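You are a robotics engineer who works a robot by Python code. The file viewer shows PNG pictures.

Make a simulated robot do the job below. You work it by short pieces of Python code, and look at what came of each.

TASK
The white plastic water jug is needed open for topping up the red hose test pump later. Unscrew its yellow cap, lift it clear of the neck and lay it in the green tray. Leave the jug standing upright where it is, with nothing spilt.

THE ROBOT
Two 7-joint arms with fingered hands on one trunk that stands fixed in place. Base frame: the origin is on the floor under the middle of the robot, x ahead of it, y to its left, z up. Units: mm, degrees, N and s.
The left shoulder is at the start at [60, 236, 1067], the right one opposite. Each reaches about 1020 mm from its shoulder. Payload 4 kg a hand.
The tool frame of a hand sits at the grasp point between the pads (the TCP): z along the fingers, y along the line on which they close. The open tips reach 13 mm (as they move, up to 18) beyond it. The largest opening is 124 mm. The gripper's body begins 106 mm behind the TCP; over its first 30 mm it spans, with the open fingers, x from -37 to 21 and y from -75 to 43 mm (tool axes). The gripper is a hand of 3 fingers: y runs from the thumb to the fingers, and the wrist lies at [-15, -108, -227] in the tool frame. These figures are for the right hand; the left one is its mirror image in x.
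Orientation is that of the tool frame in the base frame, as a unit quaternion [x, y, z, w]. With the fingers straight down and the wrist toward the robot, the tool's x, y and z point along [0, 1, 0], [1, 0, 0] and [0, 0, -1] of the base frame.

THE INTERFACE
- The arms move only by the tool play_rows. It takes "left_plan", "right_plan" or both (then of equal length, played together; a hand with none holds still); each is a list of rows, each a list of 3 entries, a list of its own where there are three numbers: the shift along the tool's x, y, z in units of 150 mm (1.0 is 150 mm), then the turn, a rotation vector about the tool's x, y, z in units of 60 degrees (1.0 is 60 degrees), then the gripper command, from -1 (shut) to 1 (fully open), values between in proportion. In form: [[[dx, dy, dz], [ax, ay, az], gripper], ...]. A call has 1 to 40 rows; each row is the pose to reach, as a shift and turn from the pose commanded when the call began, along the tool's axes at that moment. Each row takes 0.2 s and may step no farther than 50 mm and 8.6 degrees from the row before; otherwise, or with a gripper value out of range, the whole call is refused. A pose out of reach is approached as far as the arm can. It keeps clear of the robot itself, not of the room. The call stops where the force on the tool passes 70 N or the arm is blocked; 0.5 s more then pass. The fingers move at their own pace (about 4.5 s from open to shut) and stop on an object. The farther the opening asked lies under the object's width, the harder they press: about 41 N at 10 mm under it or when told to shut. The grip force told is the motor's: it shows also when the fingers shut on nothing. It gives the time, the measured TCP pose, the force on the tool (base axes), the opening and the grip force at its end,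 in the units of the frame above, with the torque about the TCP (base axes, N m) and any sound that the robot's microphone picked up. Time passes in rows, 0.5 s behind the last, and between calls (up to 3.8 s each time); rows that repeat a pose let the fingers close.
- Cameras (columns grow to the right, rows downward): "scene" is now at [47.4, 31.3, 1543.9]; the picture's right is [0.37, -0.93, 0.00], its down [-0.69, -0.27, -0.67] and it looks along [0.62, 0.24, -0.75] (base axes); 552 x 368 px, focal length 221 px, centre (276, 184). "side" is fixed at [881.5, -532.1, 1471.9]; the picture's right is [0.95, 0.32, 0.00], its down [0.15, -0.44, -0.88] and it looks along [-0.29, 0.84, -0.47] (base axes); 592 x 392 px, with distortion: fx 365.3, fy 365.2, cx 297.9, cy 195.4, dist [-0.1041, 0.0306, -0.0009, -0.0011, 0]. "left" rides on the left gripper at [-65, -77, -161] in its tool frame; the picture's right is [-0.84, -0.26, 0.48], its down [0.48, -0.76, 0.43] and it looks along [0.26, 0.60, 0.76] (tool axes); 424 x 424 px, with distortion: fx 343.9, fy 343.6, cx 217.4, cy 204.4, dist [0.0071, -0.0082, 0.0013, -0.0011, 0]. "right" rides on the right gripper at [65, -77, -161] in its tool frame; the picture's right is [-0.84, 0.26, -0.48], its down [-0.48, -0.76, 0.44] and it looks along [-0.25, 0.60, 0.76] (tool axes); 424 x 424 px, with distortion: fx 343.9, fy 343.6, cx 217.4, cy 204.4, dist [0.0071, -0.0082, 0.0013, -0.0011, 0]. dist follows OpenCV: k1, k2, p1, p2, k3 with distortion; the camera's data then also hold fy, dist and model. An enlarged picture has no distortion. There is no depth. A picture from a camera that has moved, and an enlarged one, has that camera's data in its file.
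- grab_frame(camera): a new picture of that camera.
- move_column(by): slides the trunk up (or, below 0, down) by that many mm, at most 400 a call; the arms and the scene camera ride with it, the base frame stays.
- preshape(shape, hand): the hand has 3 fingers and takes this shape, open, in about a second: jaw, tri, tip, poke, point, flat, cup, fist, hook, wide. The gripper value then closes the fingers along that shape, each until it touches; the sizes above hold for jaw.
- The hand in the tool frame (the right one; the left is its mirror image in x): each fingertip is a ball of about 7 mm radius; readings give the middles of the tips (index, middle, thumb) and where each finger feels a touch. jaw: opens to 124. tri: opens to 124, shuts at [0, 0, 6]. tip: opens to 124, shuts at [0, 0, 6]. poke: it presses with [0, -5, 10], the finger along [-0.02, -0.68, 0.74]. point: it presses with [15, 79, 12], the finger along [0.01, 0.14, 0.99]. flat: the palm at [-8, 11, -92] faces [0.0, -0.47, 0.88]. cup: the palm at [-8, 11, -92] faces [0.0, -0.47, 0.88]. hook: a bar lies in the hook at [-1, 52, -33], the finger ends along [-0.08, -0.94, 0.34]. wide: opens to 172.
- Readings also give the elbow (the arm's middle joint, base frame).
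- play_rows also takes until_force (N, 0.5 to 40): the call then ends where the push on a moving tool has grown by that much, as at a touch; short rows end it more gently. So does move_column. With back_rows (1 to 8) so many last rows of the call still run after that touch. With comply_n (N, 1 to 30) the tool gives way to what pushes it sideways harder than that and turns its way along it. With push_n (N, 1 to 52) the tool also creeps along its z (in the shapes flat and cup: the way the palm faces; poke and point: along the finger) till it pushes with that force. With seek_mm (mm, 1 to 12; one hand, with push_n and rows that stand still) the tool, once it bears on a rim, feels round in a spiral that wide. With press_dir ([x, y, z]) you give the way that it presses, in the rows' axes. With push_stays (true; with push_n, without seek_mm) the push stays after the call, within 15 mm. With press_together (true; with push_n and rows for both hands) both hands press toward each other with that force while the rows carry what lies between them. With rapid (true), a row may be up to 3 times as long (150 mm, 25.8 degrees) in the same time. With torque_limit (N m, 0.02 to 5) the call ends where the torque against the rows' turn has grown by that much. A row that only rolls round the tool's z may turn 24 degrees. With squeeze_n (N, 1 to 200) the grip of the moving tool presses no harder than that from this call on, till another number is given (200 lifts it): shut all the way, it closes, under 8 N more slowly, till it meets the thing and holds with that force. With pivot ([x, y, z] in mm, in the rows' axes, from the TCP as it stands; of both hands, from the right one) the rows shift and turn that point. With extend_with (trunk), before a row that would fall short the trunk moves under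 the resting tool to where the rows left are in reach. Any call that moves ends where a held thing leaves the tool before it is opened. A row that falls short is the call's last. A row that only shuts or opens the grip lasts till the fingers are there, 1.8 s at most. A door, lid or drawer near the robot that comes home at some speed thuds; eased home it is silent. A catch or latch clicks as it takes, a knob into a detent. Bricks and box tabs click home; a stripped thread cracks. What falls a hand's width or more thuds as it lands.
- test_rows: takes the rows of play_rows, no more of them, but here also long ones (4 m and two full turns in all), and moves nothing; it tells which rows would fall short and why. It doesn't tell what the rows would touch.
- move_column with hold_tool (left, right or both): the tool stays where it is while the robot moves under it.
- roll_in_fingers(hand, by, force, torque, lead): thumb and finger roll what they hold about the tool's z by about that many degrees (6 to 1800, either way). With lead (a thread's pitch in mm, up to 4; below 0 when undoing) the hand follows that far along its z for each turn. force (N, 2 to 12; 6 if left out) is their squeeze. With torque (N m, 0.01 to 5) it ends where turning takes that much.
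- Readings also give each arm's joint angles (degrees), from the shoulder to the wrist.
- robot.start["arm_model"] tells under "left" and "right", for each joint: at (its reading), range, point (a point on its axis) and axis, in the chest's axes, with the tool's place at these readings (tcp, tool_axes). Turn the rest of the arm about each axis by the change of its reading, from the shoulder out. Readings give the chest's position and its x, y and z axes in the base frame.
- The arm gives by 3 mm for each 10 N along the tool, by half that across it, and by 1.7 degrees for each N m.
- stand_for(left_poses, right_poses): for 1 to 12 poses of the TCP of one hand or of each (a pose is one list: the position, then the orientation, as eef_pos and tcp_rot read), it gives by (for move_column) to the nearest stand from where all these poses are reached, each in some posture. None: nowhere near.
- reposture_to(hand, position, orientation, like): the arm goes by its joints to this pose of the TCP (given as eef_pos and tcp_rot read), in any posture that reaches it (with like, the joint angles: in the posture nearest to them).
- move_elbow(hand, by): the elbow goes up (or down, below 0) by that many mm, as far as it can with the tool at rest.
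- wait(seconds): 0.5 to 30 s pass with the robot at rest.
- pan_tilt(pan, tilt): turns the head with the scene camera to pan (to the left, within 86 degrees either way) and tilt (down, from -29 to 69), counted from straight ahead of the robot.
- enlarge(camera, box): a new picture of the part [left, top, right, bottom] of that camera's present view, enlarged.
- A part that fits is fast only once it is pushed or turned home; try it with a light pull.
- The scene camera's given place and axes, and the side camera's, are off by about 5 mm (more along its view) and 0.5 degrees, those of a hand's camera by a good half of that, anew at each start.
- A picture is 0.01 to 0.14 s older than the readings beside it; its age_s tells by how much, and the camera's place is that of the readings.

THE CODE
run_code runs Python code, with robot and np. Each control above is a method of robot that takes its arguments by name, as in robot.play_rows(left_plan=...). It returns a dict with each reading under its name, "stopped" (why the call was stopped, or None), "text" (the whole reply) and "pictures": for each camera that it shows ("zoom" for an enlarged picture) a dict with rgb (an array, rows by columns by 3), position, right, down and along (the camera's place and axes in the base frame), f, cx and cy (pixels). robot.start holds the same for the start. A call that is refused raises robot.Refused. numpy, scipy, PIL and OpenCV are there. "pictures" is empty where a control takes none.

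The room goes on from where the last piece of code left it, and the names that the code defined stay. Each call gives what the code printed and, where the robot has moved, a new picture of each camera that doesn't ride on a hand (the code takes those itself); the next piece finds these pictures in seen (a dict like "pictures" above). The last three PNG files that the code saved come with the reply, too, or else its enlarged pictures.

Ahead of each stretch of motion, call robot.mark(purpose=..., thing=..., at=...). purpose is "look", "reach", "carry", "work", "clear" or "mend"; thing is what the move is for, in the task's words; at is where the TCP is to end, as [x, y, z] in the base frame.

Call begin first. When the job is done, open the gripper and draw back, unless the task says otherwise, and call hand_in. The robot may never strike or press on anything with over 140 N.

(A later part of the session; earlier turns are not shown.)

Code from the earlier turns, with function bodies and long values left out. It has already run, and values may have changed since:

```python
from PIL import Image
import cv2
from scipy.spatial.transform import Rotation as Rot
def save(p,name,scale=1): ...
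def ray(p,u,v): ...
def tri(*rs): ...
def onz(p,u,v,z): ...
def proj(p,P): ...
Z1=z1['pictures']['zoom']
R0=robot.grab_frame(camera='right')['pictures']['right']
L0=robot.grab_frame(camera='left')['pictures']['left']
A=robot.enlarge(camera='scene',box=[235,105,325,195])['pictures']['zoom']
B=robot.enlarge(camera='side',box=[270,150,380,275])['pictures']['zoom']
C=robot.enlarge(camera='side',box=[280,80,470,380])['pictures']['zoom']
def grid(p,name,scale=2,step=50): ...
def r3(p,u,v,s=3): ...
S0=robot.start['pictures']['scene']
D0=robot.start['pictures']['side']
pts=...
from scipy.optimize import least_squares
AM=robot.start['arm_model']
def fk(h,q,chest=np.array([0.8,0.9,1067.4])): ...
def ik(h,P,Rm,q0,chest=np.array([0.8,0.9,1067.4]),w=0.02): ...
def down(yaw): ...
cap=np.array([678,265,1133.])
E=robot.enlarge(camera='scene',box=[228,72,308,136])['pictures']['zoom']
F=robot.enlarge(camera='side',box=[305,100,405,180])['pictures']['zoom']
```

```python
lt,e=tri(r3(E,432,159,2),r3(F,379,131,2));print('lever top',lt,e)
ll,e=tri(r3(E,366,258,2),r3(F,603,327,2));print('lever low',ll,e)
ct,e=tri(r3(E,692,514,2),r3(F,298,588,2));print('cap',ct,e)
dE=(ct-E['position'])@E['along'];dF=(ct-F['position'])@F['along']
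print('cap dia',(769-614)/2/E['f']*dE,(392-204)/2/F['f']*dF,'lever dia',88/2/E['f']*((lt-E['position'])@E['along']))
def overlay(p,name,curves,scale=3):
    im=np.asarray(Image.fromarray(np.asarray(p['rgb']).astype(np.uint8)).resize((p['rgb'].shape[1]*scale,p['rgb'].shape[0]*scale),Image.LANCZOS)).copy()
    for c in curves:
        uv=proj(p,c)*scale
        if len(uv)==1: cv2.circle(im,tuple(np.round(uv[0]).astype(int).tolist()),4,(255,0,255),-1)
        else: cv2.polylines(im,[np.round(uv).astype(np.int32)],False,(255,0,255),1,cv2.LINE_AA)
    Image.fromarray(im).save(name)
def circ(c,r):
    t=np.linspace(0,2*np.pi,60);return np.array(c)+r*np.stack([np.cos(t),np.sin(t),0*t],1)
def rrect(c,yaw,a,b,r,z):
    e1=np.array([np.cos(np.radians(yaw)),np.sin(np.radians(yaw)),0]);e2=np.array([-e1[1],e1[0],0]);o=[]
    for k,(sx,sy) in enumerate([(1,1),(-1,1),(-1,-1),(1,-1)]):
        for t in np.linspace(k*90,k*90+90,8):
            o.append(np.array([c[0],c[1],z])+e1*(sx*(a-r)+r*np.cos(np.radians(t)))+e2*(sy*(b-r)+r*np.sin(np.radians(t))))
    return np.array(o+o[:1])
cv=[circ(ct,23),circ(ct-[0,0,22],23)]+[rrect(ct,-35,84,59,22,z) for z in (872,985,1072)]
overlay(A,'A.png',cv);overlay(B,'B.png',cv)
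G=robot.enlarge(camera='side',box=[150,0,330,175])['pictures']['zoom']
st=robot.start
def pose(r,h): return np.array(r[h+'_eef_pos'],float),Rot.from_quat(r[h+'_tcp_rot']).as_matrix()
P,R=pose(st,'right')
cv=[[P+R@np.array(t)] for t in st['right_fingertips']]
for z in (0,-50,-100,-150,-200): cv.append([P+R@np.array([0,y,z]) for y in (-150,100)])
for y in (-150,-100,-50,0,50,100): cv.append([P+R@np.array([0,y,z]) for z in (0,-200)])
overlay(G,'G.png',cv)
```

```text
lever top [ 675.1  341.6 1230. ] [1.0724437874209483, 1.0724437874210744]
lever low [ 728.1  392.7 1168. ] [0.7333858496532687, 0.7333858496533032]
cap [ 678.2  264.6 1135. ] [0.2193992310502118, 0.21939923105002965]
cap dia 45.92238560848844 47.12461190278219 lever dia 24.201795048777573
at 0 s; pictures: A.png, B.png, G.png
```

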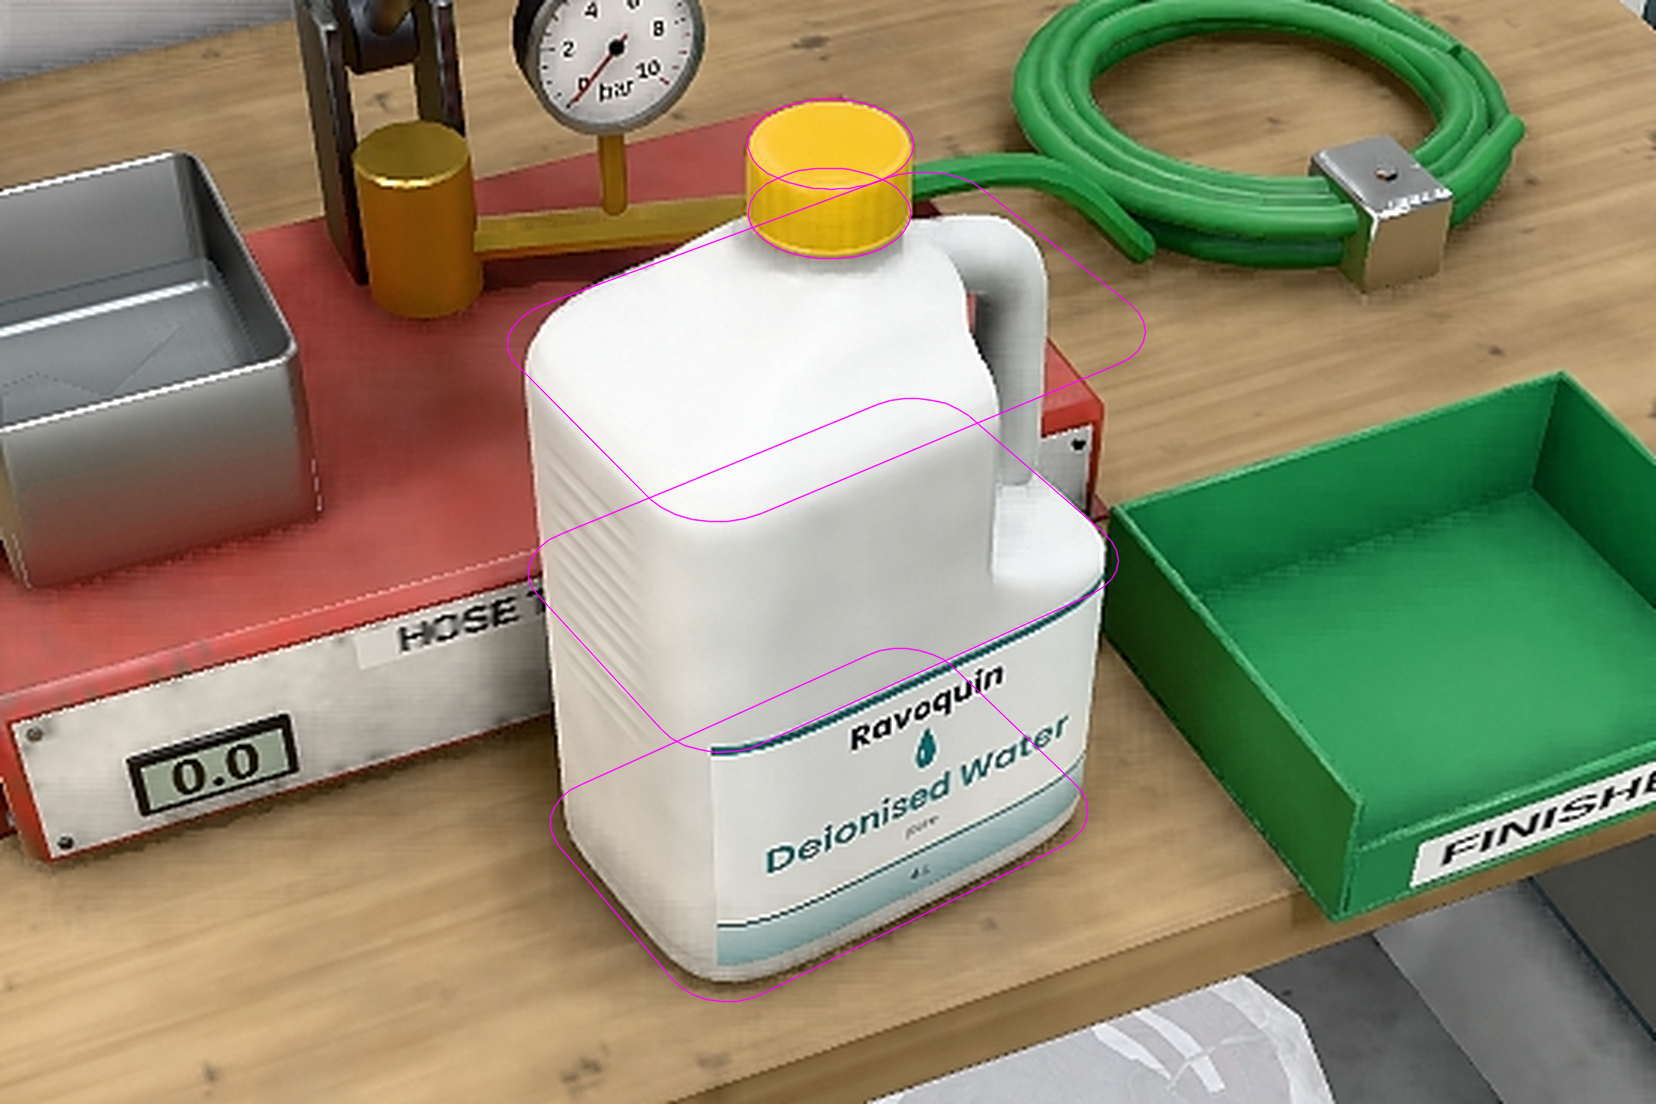

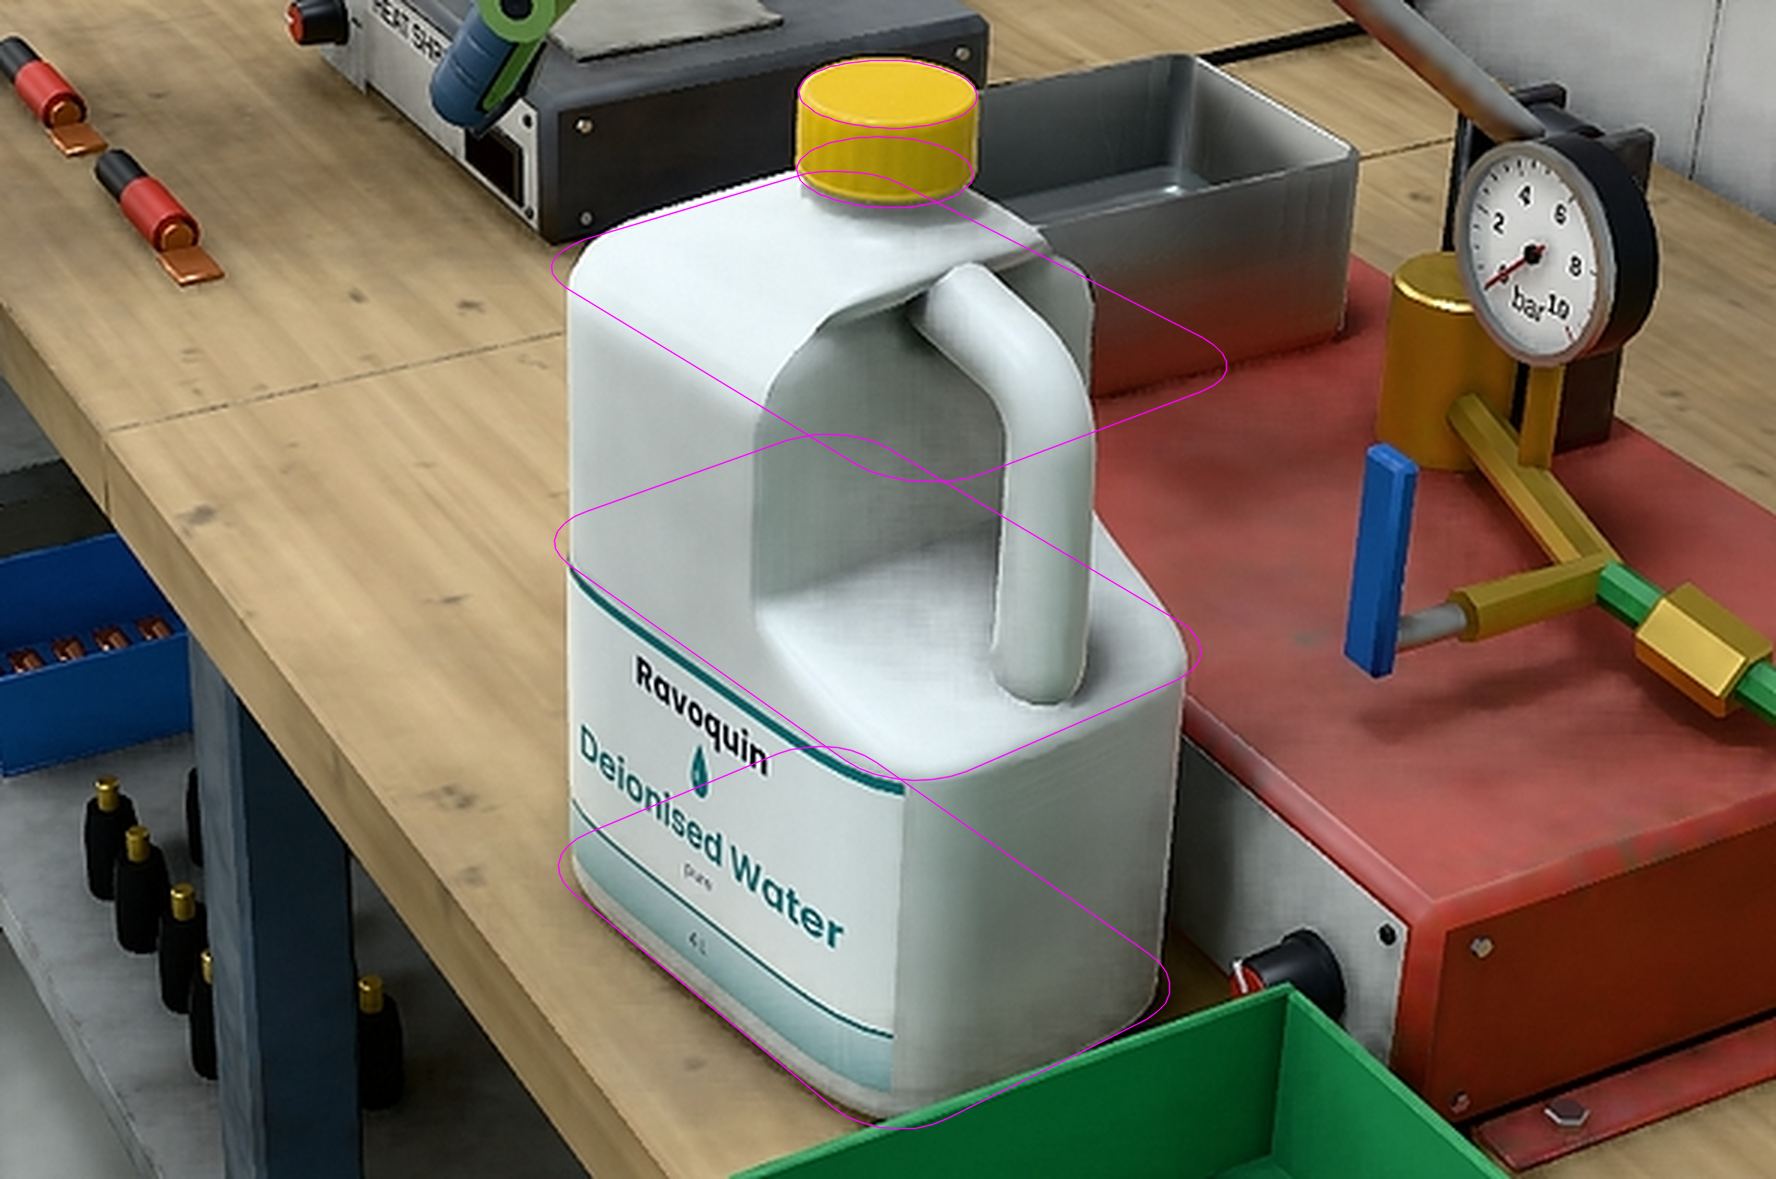

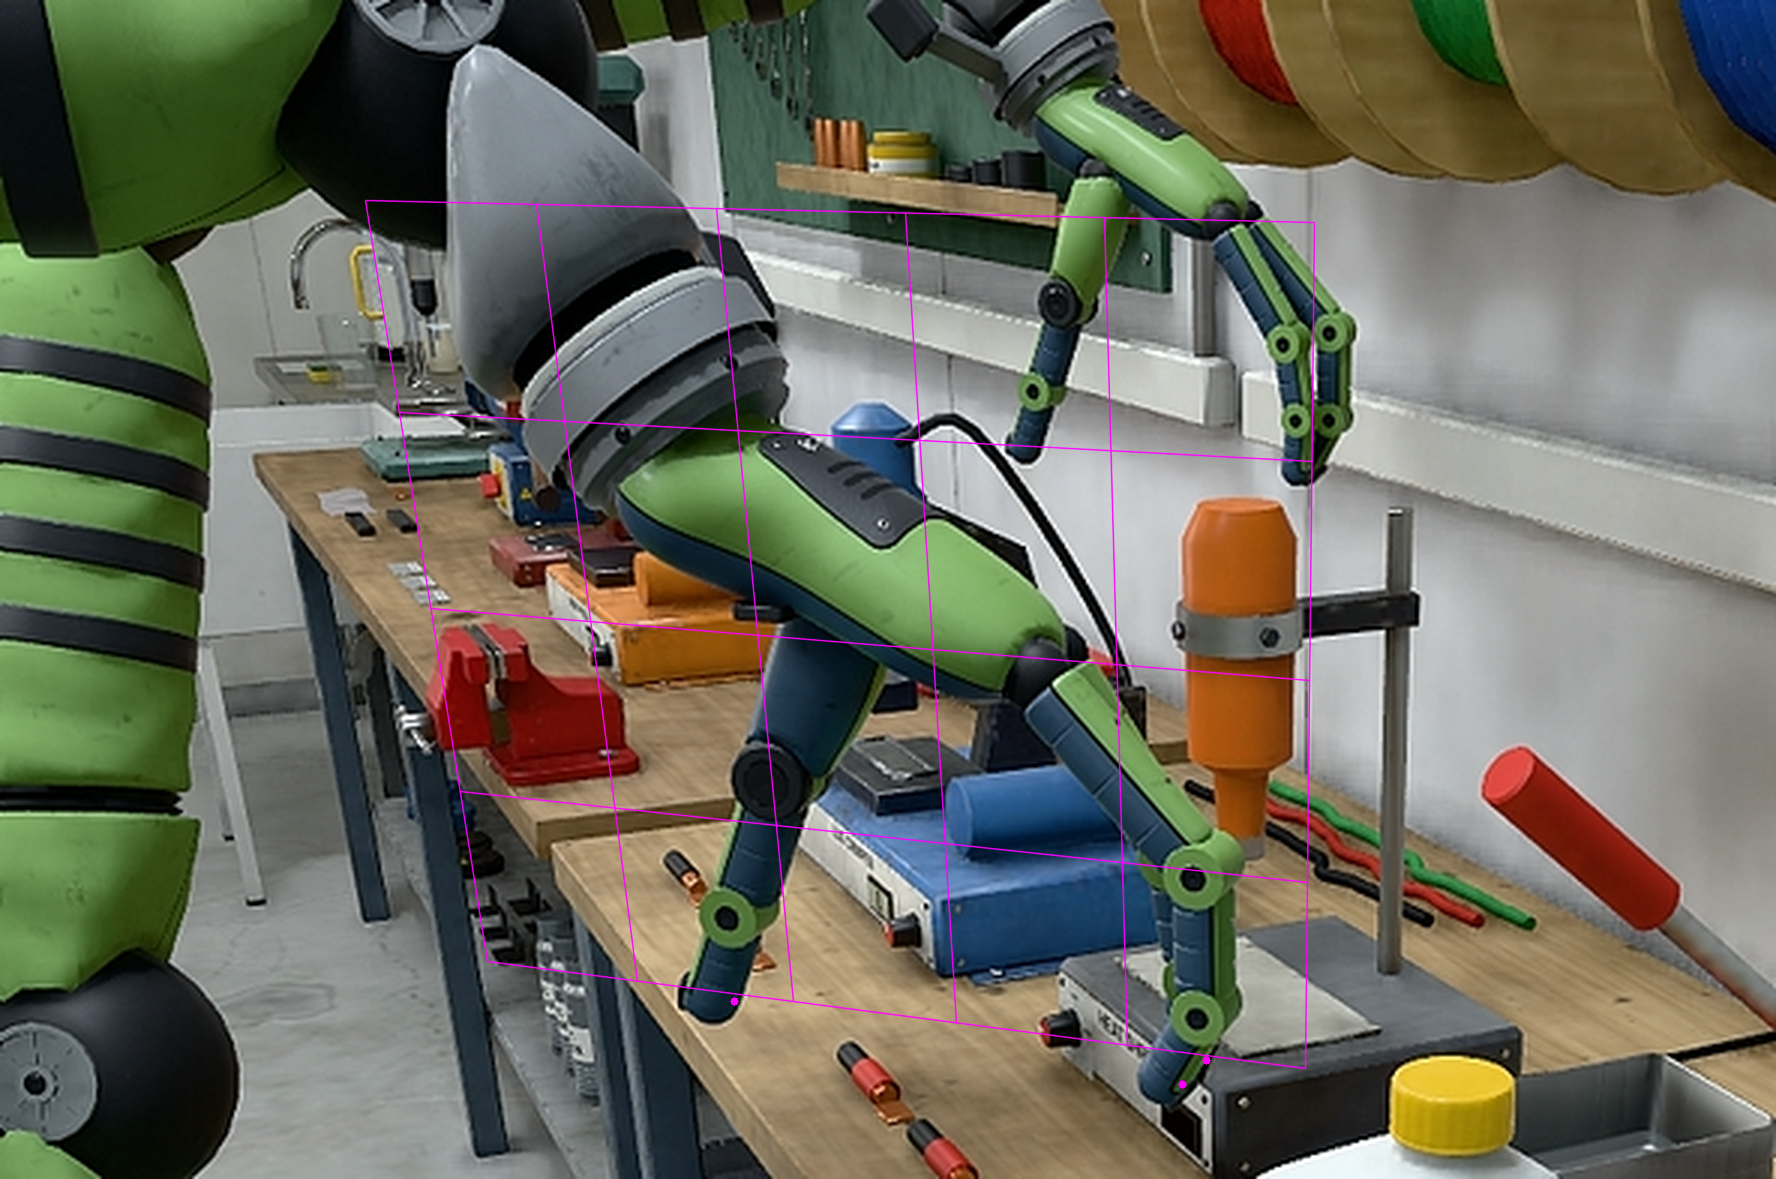

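```python
def tips(r,h):
    P,R=pose(r,h);return np.array([P+R@np.array(t) for t in r[h+'_fingertips']])
def zoomon(cam,base,Ps,m=12):
    uv=proj(base,Ps);lo=uv.min(0)-m;hi=uv.max(0)+m
    H,W=base['rgb'].shape[:2]
    return robot.enlarge(camera=cam,box=[int(max(0,lo[0])),int(max(0,lo[1])),int(min(W,hi[0])),int(min(H,hi[1]))])['pictures']['zoom']
def ball(p,c,r=7):
    d=c-p['position'];d/=np.linalg.norm(d);a=np.cross(d,p['right']);a/=np.linalg.norm(a);b=np.cross(d,a)
    t=np.linspace(0,2*np.pi,40);return c+r*(np.outer(np.cos(t),a)+np.outer(np.sin(t),b))
ZZ={}
for cam,base in (('scene',S0),('side',D0)):
    ims=[]
    for h in ('left','right'):
        T=tips(st,h);z=zoomon(cam,base,T);ZZ[cam,h]=z
        overlay(z,'/tmp/t.png',[ball(z,t) for t in T],2);ims.append(np.asarray(Image.open('/tmp/t.png')))
        print(cam,h,proj(z,T)*2)
    Image.fromarray(np.vstack(ims)).save(cam+'_tips.png')
ims=[]
for h,p in (('left',L0),('right',R0)):
    T=tips(st,h);overlay(p,'/tmp/t.png',[ball(p,t) for t in T],2);ims.append(np.asarray(Image.open('/tmp/t.png')));print(h,proj(p,T)*2)
Image.fromarray(np.hstack(ims)).save('hand_tips.png')
```

```text
scene left [[913.6 225.6]
 [829.1 207. ]
 [211.3 548.2]]
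scene right [[538.6 184.4]
 [629.3 202.9]
 [498.5 568.2]]
side left [[953.6 436.1]
 [987.2 418.8]
 [218.1 370.7]]
side right [[1049.9  433.6]
 [1004.8  478.3]
 [ 161.1  322.3]]
left [[422.1 374.5]
 [378.  398.8]
 [544.3 866.4]]
right [[450.3 375.9]
 [491.5 402. ]
 [333.1 869.8]]
at 0 s; pictures: side_tips.png, t.png, hand_tips.png
```

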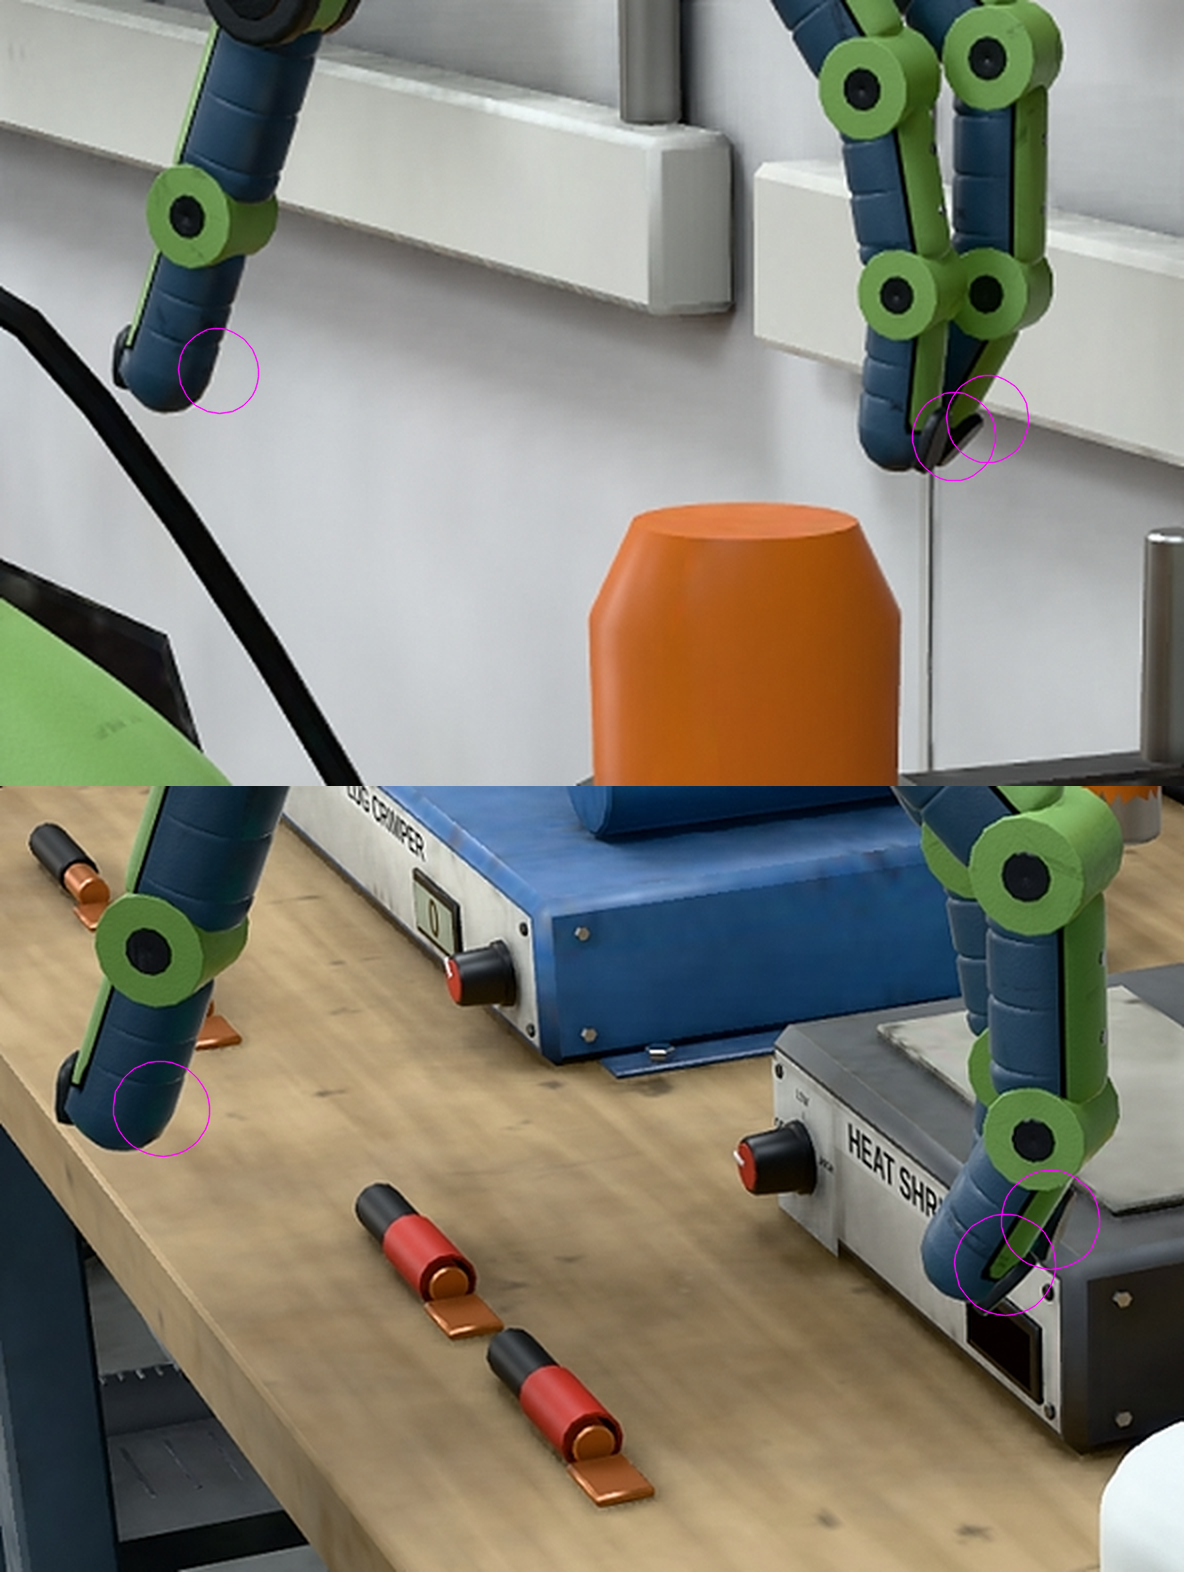

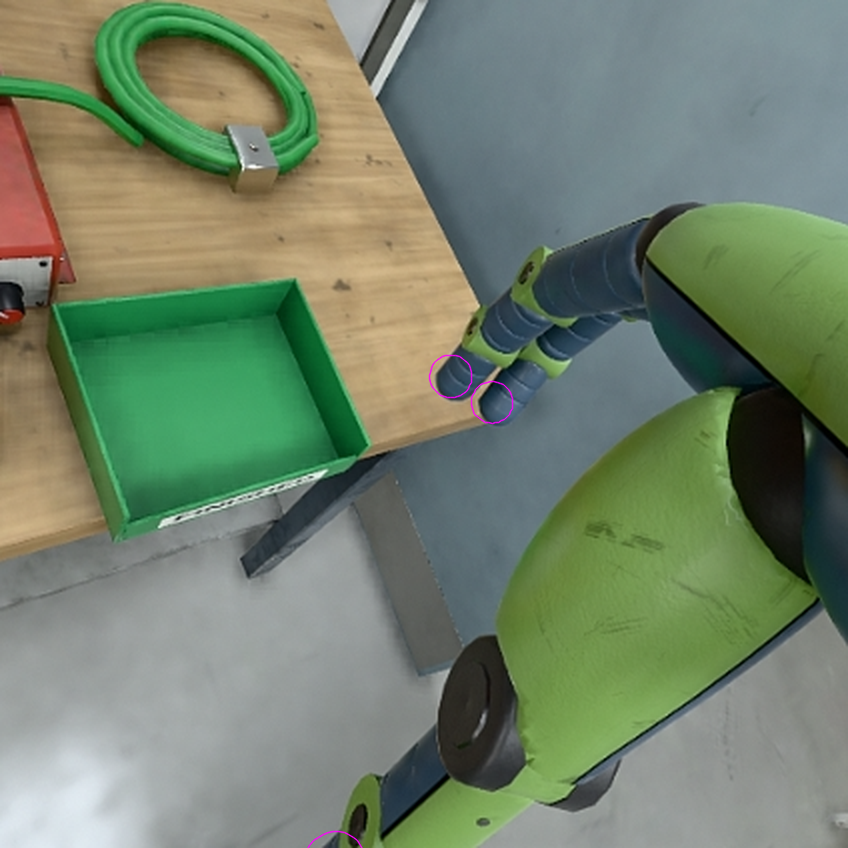

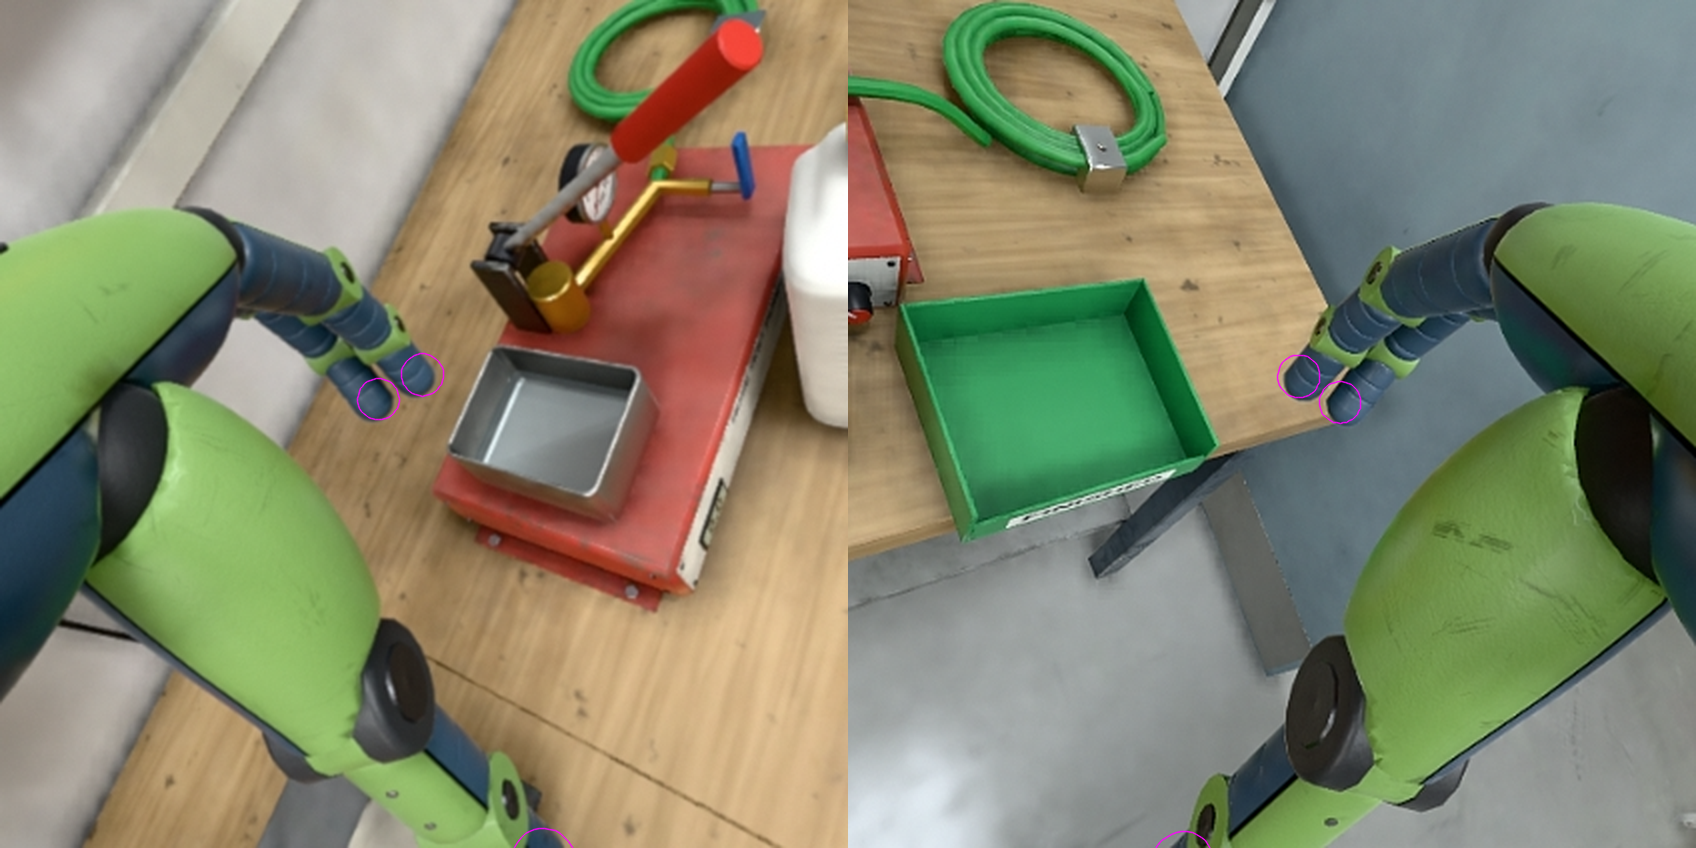

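View /workdir/runs/start0/scene_tips.png

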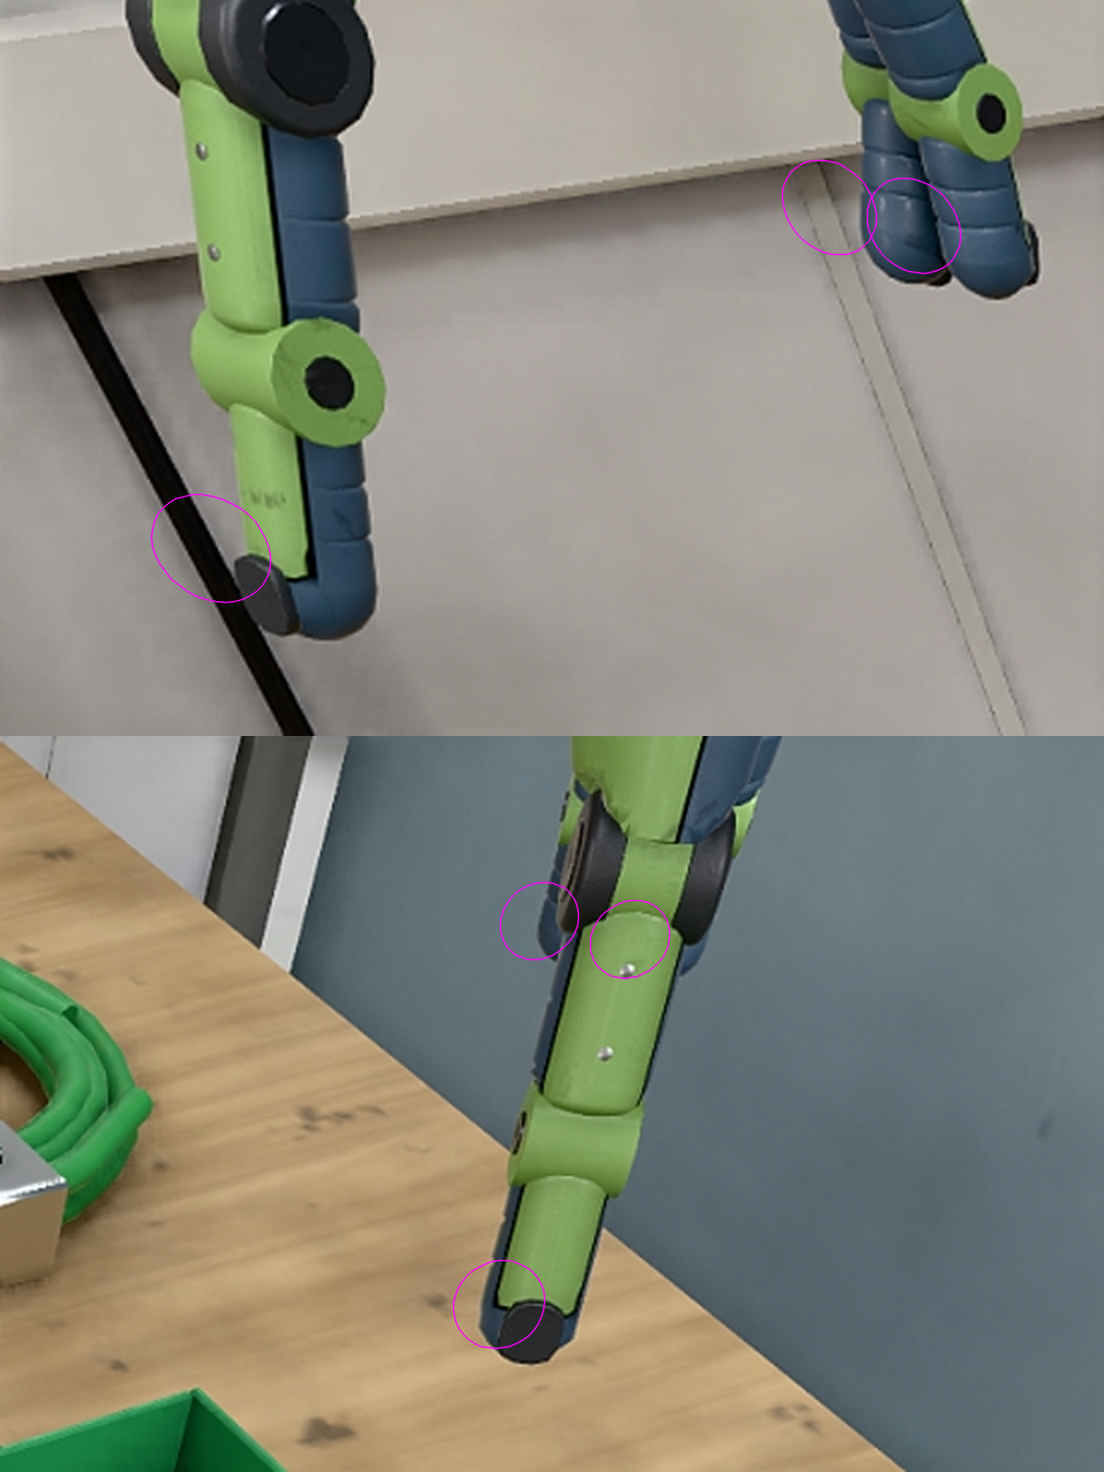

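```python
TL=tips(st,'left');TR=tips(st,'right')
# obs: (cam, picture, u, v (picture px), sigma px)
def ob(cam,p,u,v,s,sig=None): return (cam,p,u/s,v/s,sig if sig else 1.0)
known=[(TL[2],ob('scene',ZZ['scene','left'],317,586,2,2.5)),(TL[0],ob('scene',ZZ['scene','left'],988,251,2,2.5)),(TL[1],ob('scene',ZZ['scene','left'],908,237,2,2.5)),
(TR[2],ob('scene',ZZ['scene','right'],527,1318-736,2,2.5)),
(TL[2],ob('side',ZZ['side','left'],168,368,2,2)),(TL[0],ob('side',ZZ['side','left'],900,428,2,2)),
(TR[2],ob('side',ZZ['side','right'],121,1102-786,2,2)),(TR[1],ob('side',ZZ['side','right'],971,1255-786,2,2.5)),
(TL[0],ob('left',L0,414,376,2,1)),(TL[1],ob('left',L0,372,399,2,1)),(TR[0],ob('right',R0,457,380,2,1)),(TR[1],ob('right',R0,500,405,2,1))]
LM={
'cap':[ob('scene',E,692,514,2),ob('side',F,298,588,2)],
'drop':[ob('scene',A,926,750,3),ob('side',B,699,775,3)],
'R':[ob('scene',A,857,738,3),ob('side',B,642,671,3)],
'4L':[ob('scene',A,920,871,3),ob('side',B,697,943,3)],
'notch':[ob('scene',A,993,570,3,2),ob('side',B,757,610,3,2)],
'gauge':[ob('scene',A,617,47,3),ob('side',B,1532,254,3)],
'tBL':[ob('scene',A,1113,508,3),ob('side',C,843,675,3,.6),ob('right',R0,52,305,2,.7)],
'tBR':[ob('scene',A,1562,374,3),ob('side',C,1070,872,3,.6),ob('right',R0,297,280,2,.7)],
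'tFL':[ob('scene',A,1357,797,3),ob('side',C,623,749,3,.6),ob('right',R0,126,517,2,.7)],
'tFR':[ob('scene',Z1,470,216,1),ob('side',C,817,985,3,.6),ob('right',R0,370,442,2,.7)],
'tFLb':[ob('scene',A,1338,920,3),ob('side',C,622,826,3),ob('right',R0,114,542,2)],
'tFRb':[ob('scene',Z1,457,251,1),ob('side',C,809,1066,3)],
'lever':[ob('scene',E,432,159,2),ob('side',F,379,131,2),ob('left',L0,740,44,2,.7)],
'leverlow':[ob('scene',E,366,258,2,3),ob('side',F,603,327,2,3)],
'clamp':[ob('scene',A,1386,173,3),ob('side',C,1318,828,3,.6),ob('right',R0,254,147,2,.7)],
'blue':[ob('side',B,1392,455,3),ob('left',L0,738,137,2)],
'brass':[ob('scene',A,413,152,3),ob('side',B,1448,282,3,2),ob('left',L0,550,280,2)],
}
CAMS=['scene','side','left','right']
def corr(p,x):
    M=np.stack([p['right'],p['down'],p['along']],1).astype(float)
    q=dict(p);q['position']=np.array(p['position'])+M@x[:3];M2=M@Rot.from_rotvec(np.radians(x[3:])).as_matrix()
    q['right'],q['down'],q['along']=M2.T;return q
def BA():
    names=list(LM);X0=np.r_[np.zeros(24),np.concatenate([tri(*[ray(o[1],o[2],o[3]) for o in LM[n]])[0] for n in names])]
    pr=np.array([[4,4,7,.4,.4,.4]]*2+[[2,2,3,.25,.25,.25]]*2).ravel()
    def f(X):
        c=dict(zip(CAMS,X[:24].reshape(4,6)));r=[X[:24]/pr]
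        for P,o in known: r.append((proj(corr(o[1],c[o[0]]),P)[0]-o[2:4])/o[4])
        for n,P in zip(names,X[24:].reshape(-1,3)):
            for o in LM[n]: r.append((proj(corr(o[1],c[o[0]]),P)[0]-o[2:4])/o[4])
        return np.concatenate(r)
    s=least_squares(f,X0,loss='soft_l1')
    cov=np.linalg.inv(s.jac.T@s.jac);sd=np.sqrt(np.diag(cov))
    print('rms',np.sqrt(np.mean(s.fun**2)),'max',np.abs(s.fun).max())
    for n,P,d in zip(names,s.x[24:].reshape(-1,3),sd[24:].reshape(-1,3)): print(n,P,d)
    return dict(zip(CAMS,s.x[:24].reshape(4,6))),dict(zip(names,s.x[24:].reshape(-1,3)))
CX,W=BA();print({k:np.round(v,2).tolist() for k,v in CX.items()})
ct=W['cap']
def JP(a,b,z,yaw=-35): 
    e1=np.array([np.cos(np.radians(yaw)),np.sin(np.radians(yaw)),0]);e2=np.array([-e1[1],e1[0],0]);return np.array([ct[0],ct[1],z])+a*e1+b*e2
cv=[circ(ct,23.3),circ(ct-[0,0,21],23.3)]+[rrect(ct,-35,81.5,57,26,ct[2]-d) for d in (255,150,70)]
cv+=[[JP(25,-57,ct[2]-135),JP(25,-57,ct[2]-65),JP(25,57,ct[2]-65),JP(25,57,ct[2]-135),JP(25,-57,ct[2]-135)],circ(JP(70,0,ct[2]-140),11)]
overlay(corr(A,CX['scene']),'A.png',cv);overlay(corr(B,CX['side']),'B.png',cv)
```

```text
rms 0.49732727494657114 max 1.937939980263663
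cap [ 682.3  276.1 1130.7] [0.8 0.8 0.8]
drop [647.8 227.9 940.2] [1.2 1.2 1.4]
R [625.6 243.8 960.2] [1.2 1.2 1.4]
4L [647.9 227.9 882.8] [1.3 1.3 1.6]
notch [ 667.2  215.2 1004.6] [1.7 1.9 1.9]
gauge [ 843.9  419.6 1044.6] [1.4 1.7 1.5]
tBL [814.7 214.2 917.6] [2.  1.5 2.2]
tBR [958.1  76.8 916.8] [1.9 1.6 2.1]
tFL [698.7  94.3 919.1] [1.4 1.2 1.8]
tFR [841.5 -43.  918.4] [1.7 1.4 1.9]
tFLb [699.5  92.7 859.5] [1.8 1.4 2.3]
tFRb [841.6 -43.8 859.5] [2.  1.7 2.4]
lever [ 679.7  354.4 1227.2] [0.7 0.8 0.7]
leverlow [ 733.3  407.4 1163.8] [1.7 2.3 1.7]
clamp [1096.5  176.9  900.5] [2.4 2.  2.4]
blue [ 819.   308.5 1029.8] [1.4 1.8 1.5]
brass [ 817.   492.5 1000.8] [2.2 1.7 2.2]
{'scene': [-2.82, -3.72, -9.86, -0.4, -0.51, 0.01], 'side': [0.41, 1.97, 2.57, 0.1, 0.4, 0.13], 'left': [1.65, -0.35, -0.69, -0.05, 0.18, 0.12], 'right': [-2.36, -0.83, 5.81, 0.12, 0.1, -0.07]}
at 0 s; pictures: A.png, B.png
```

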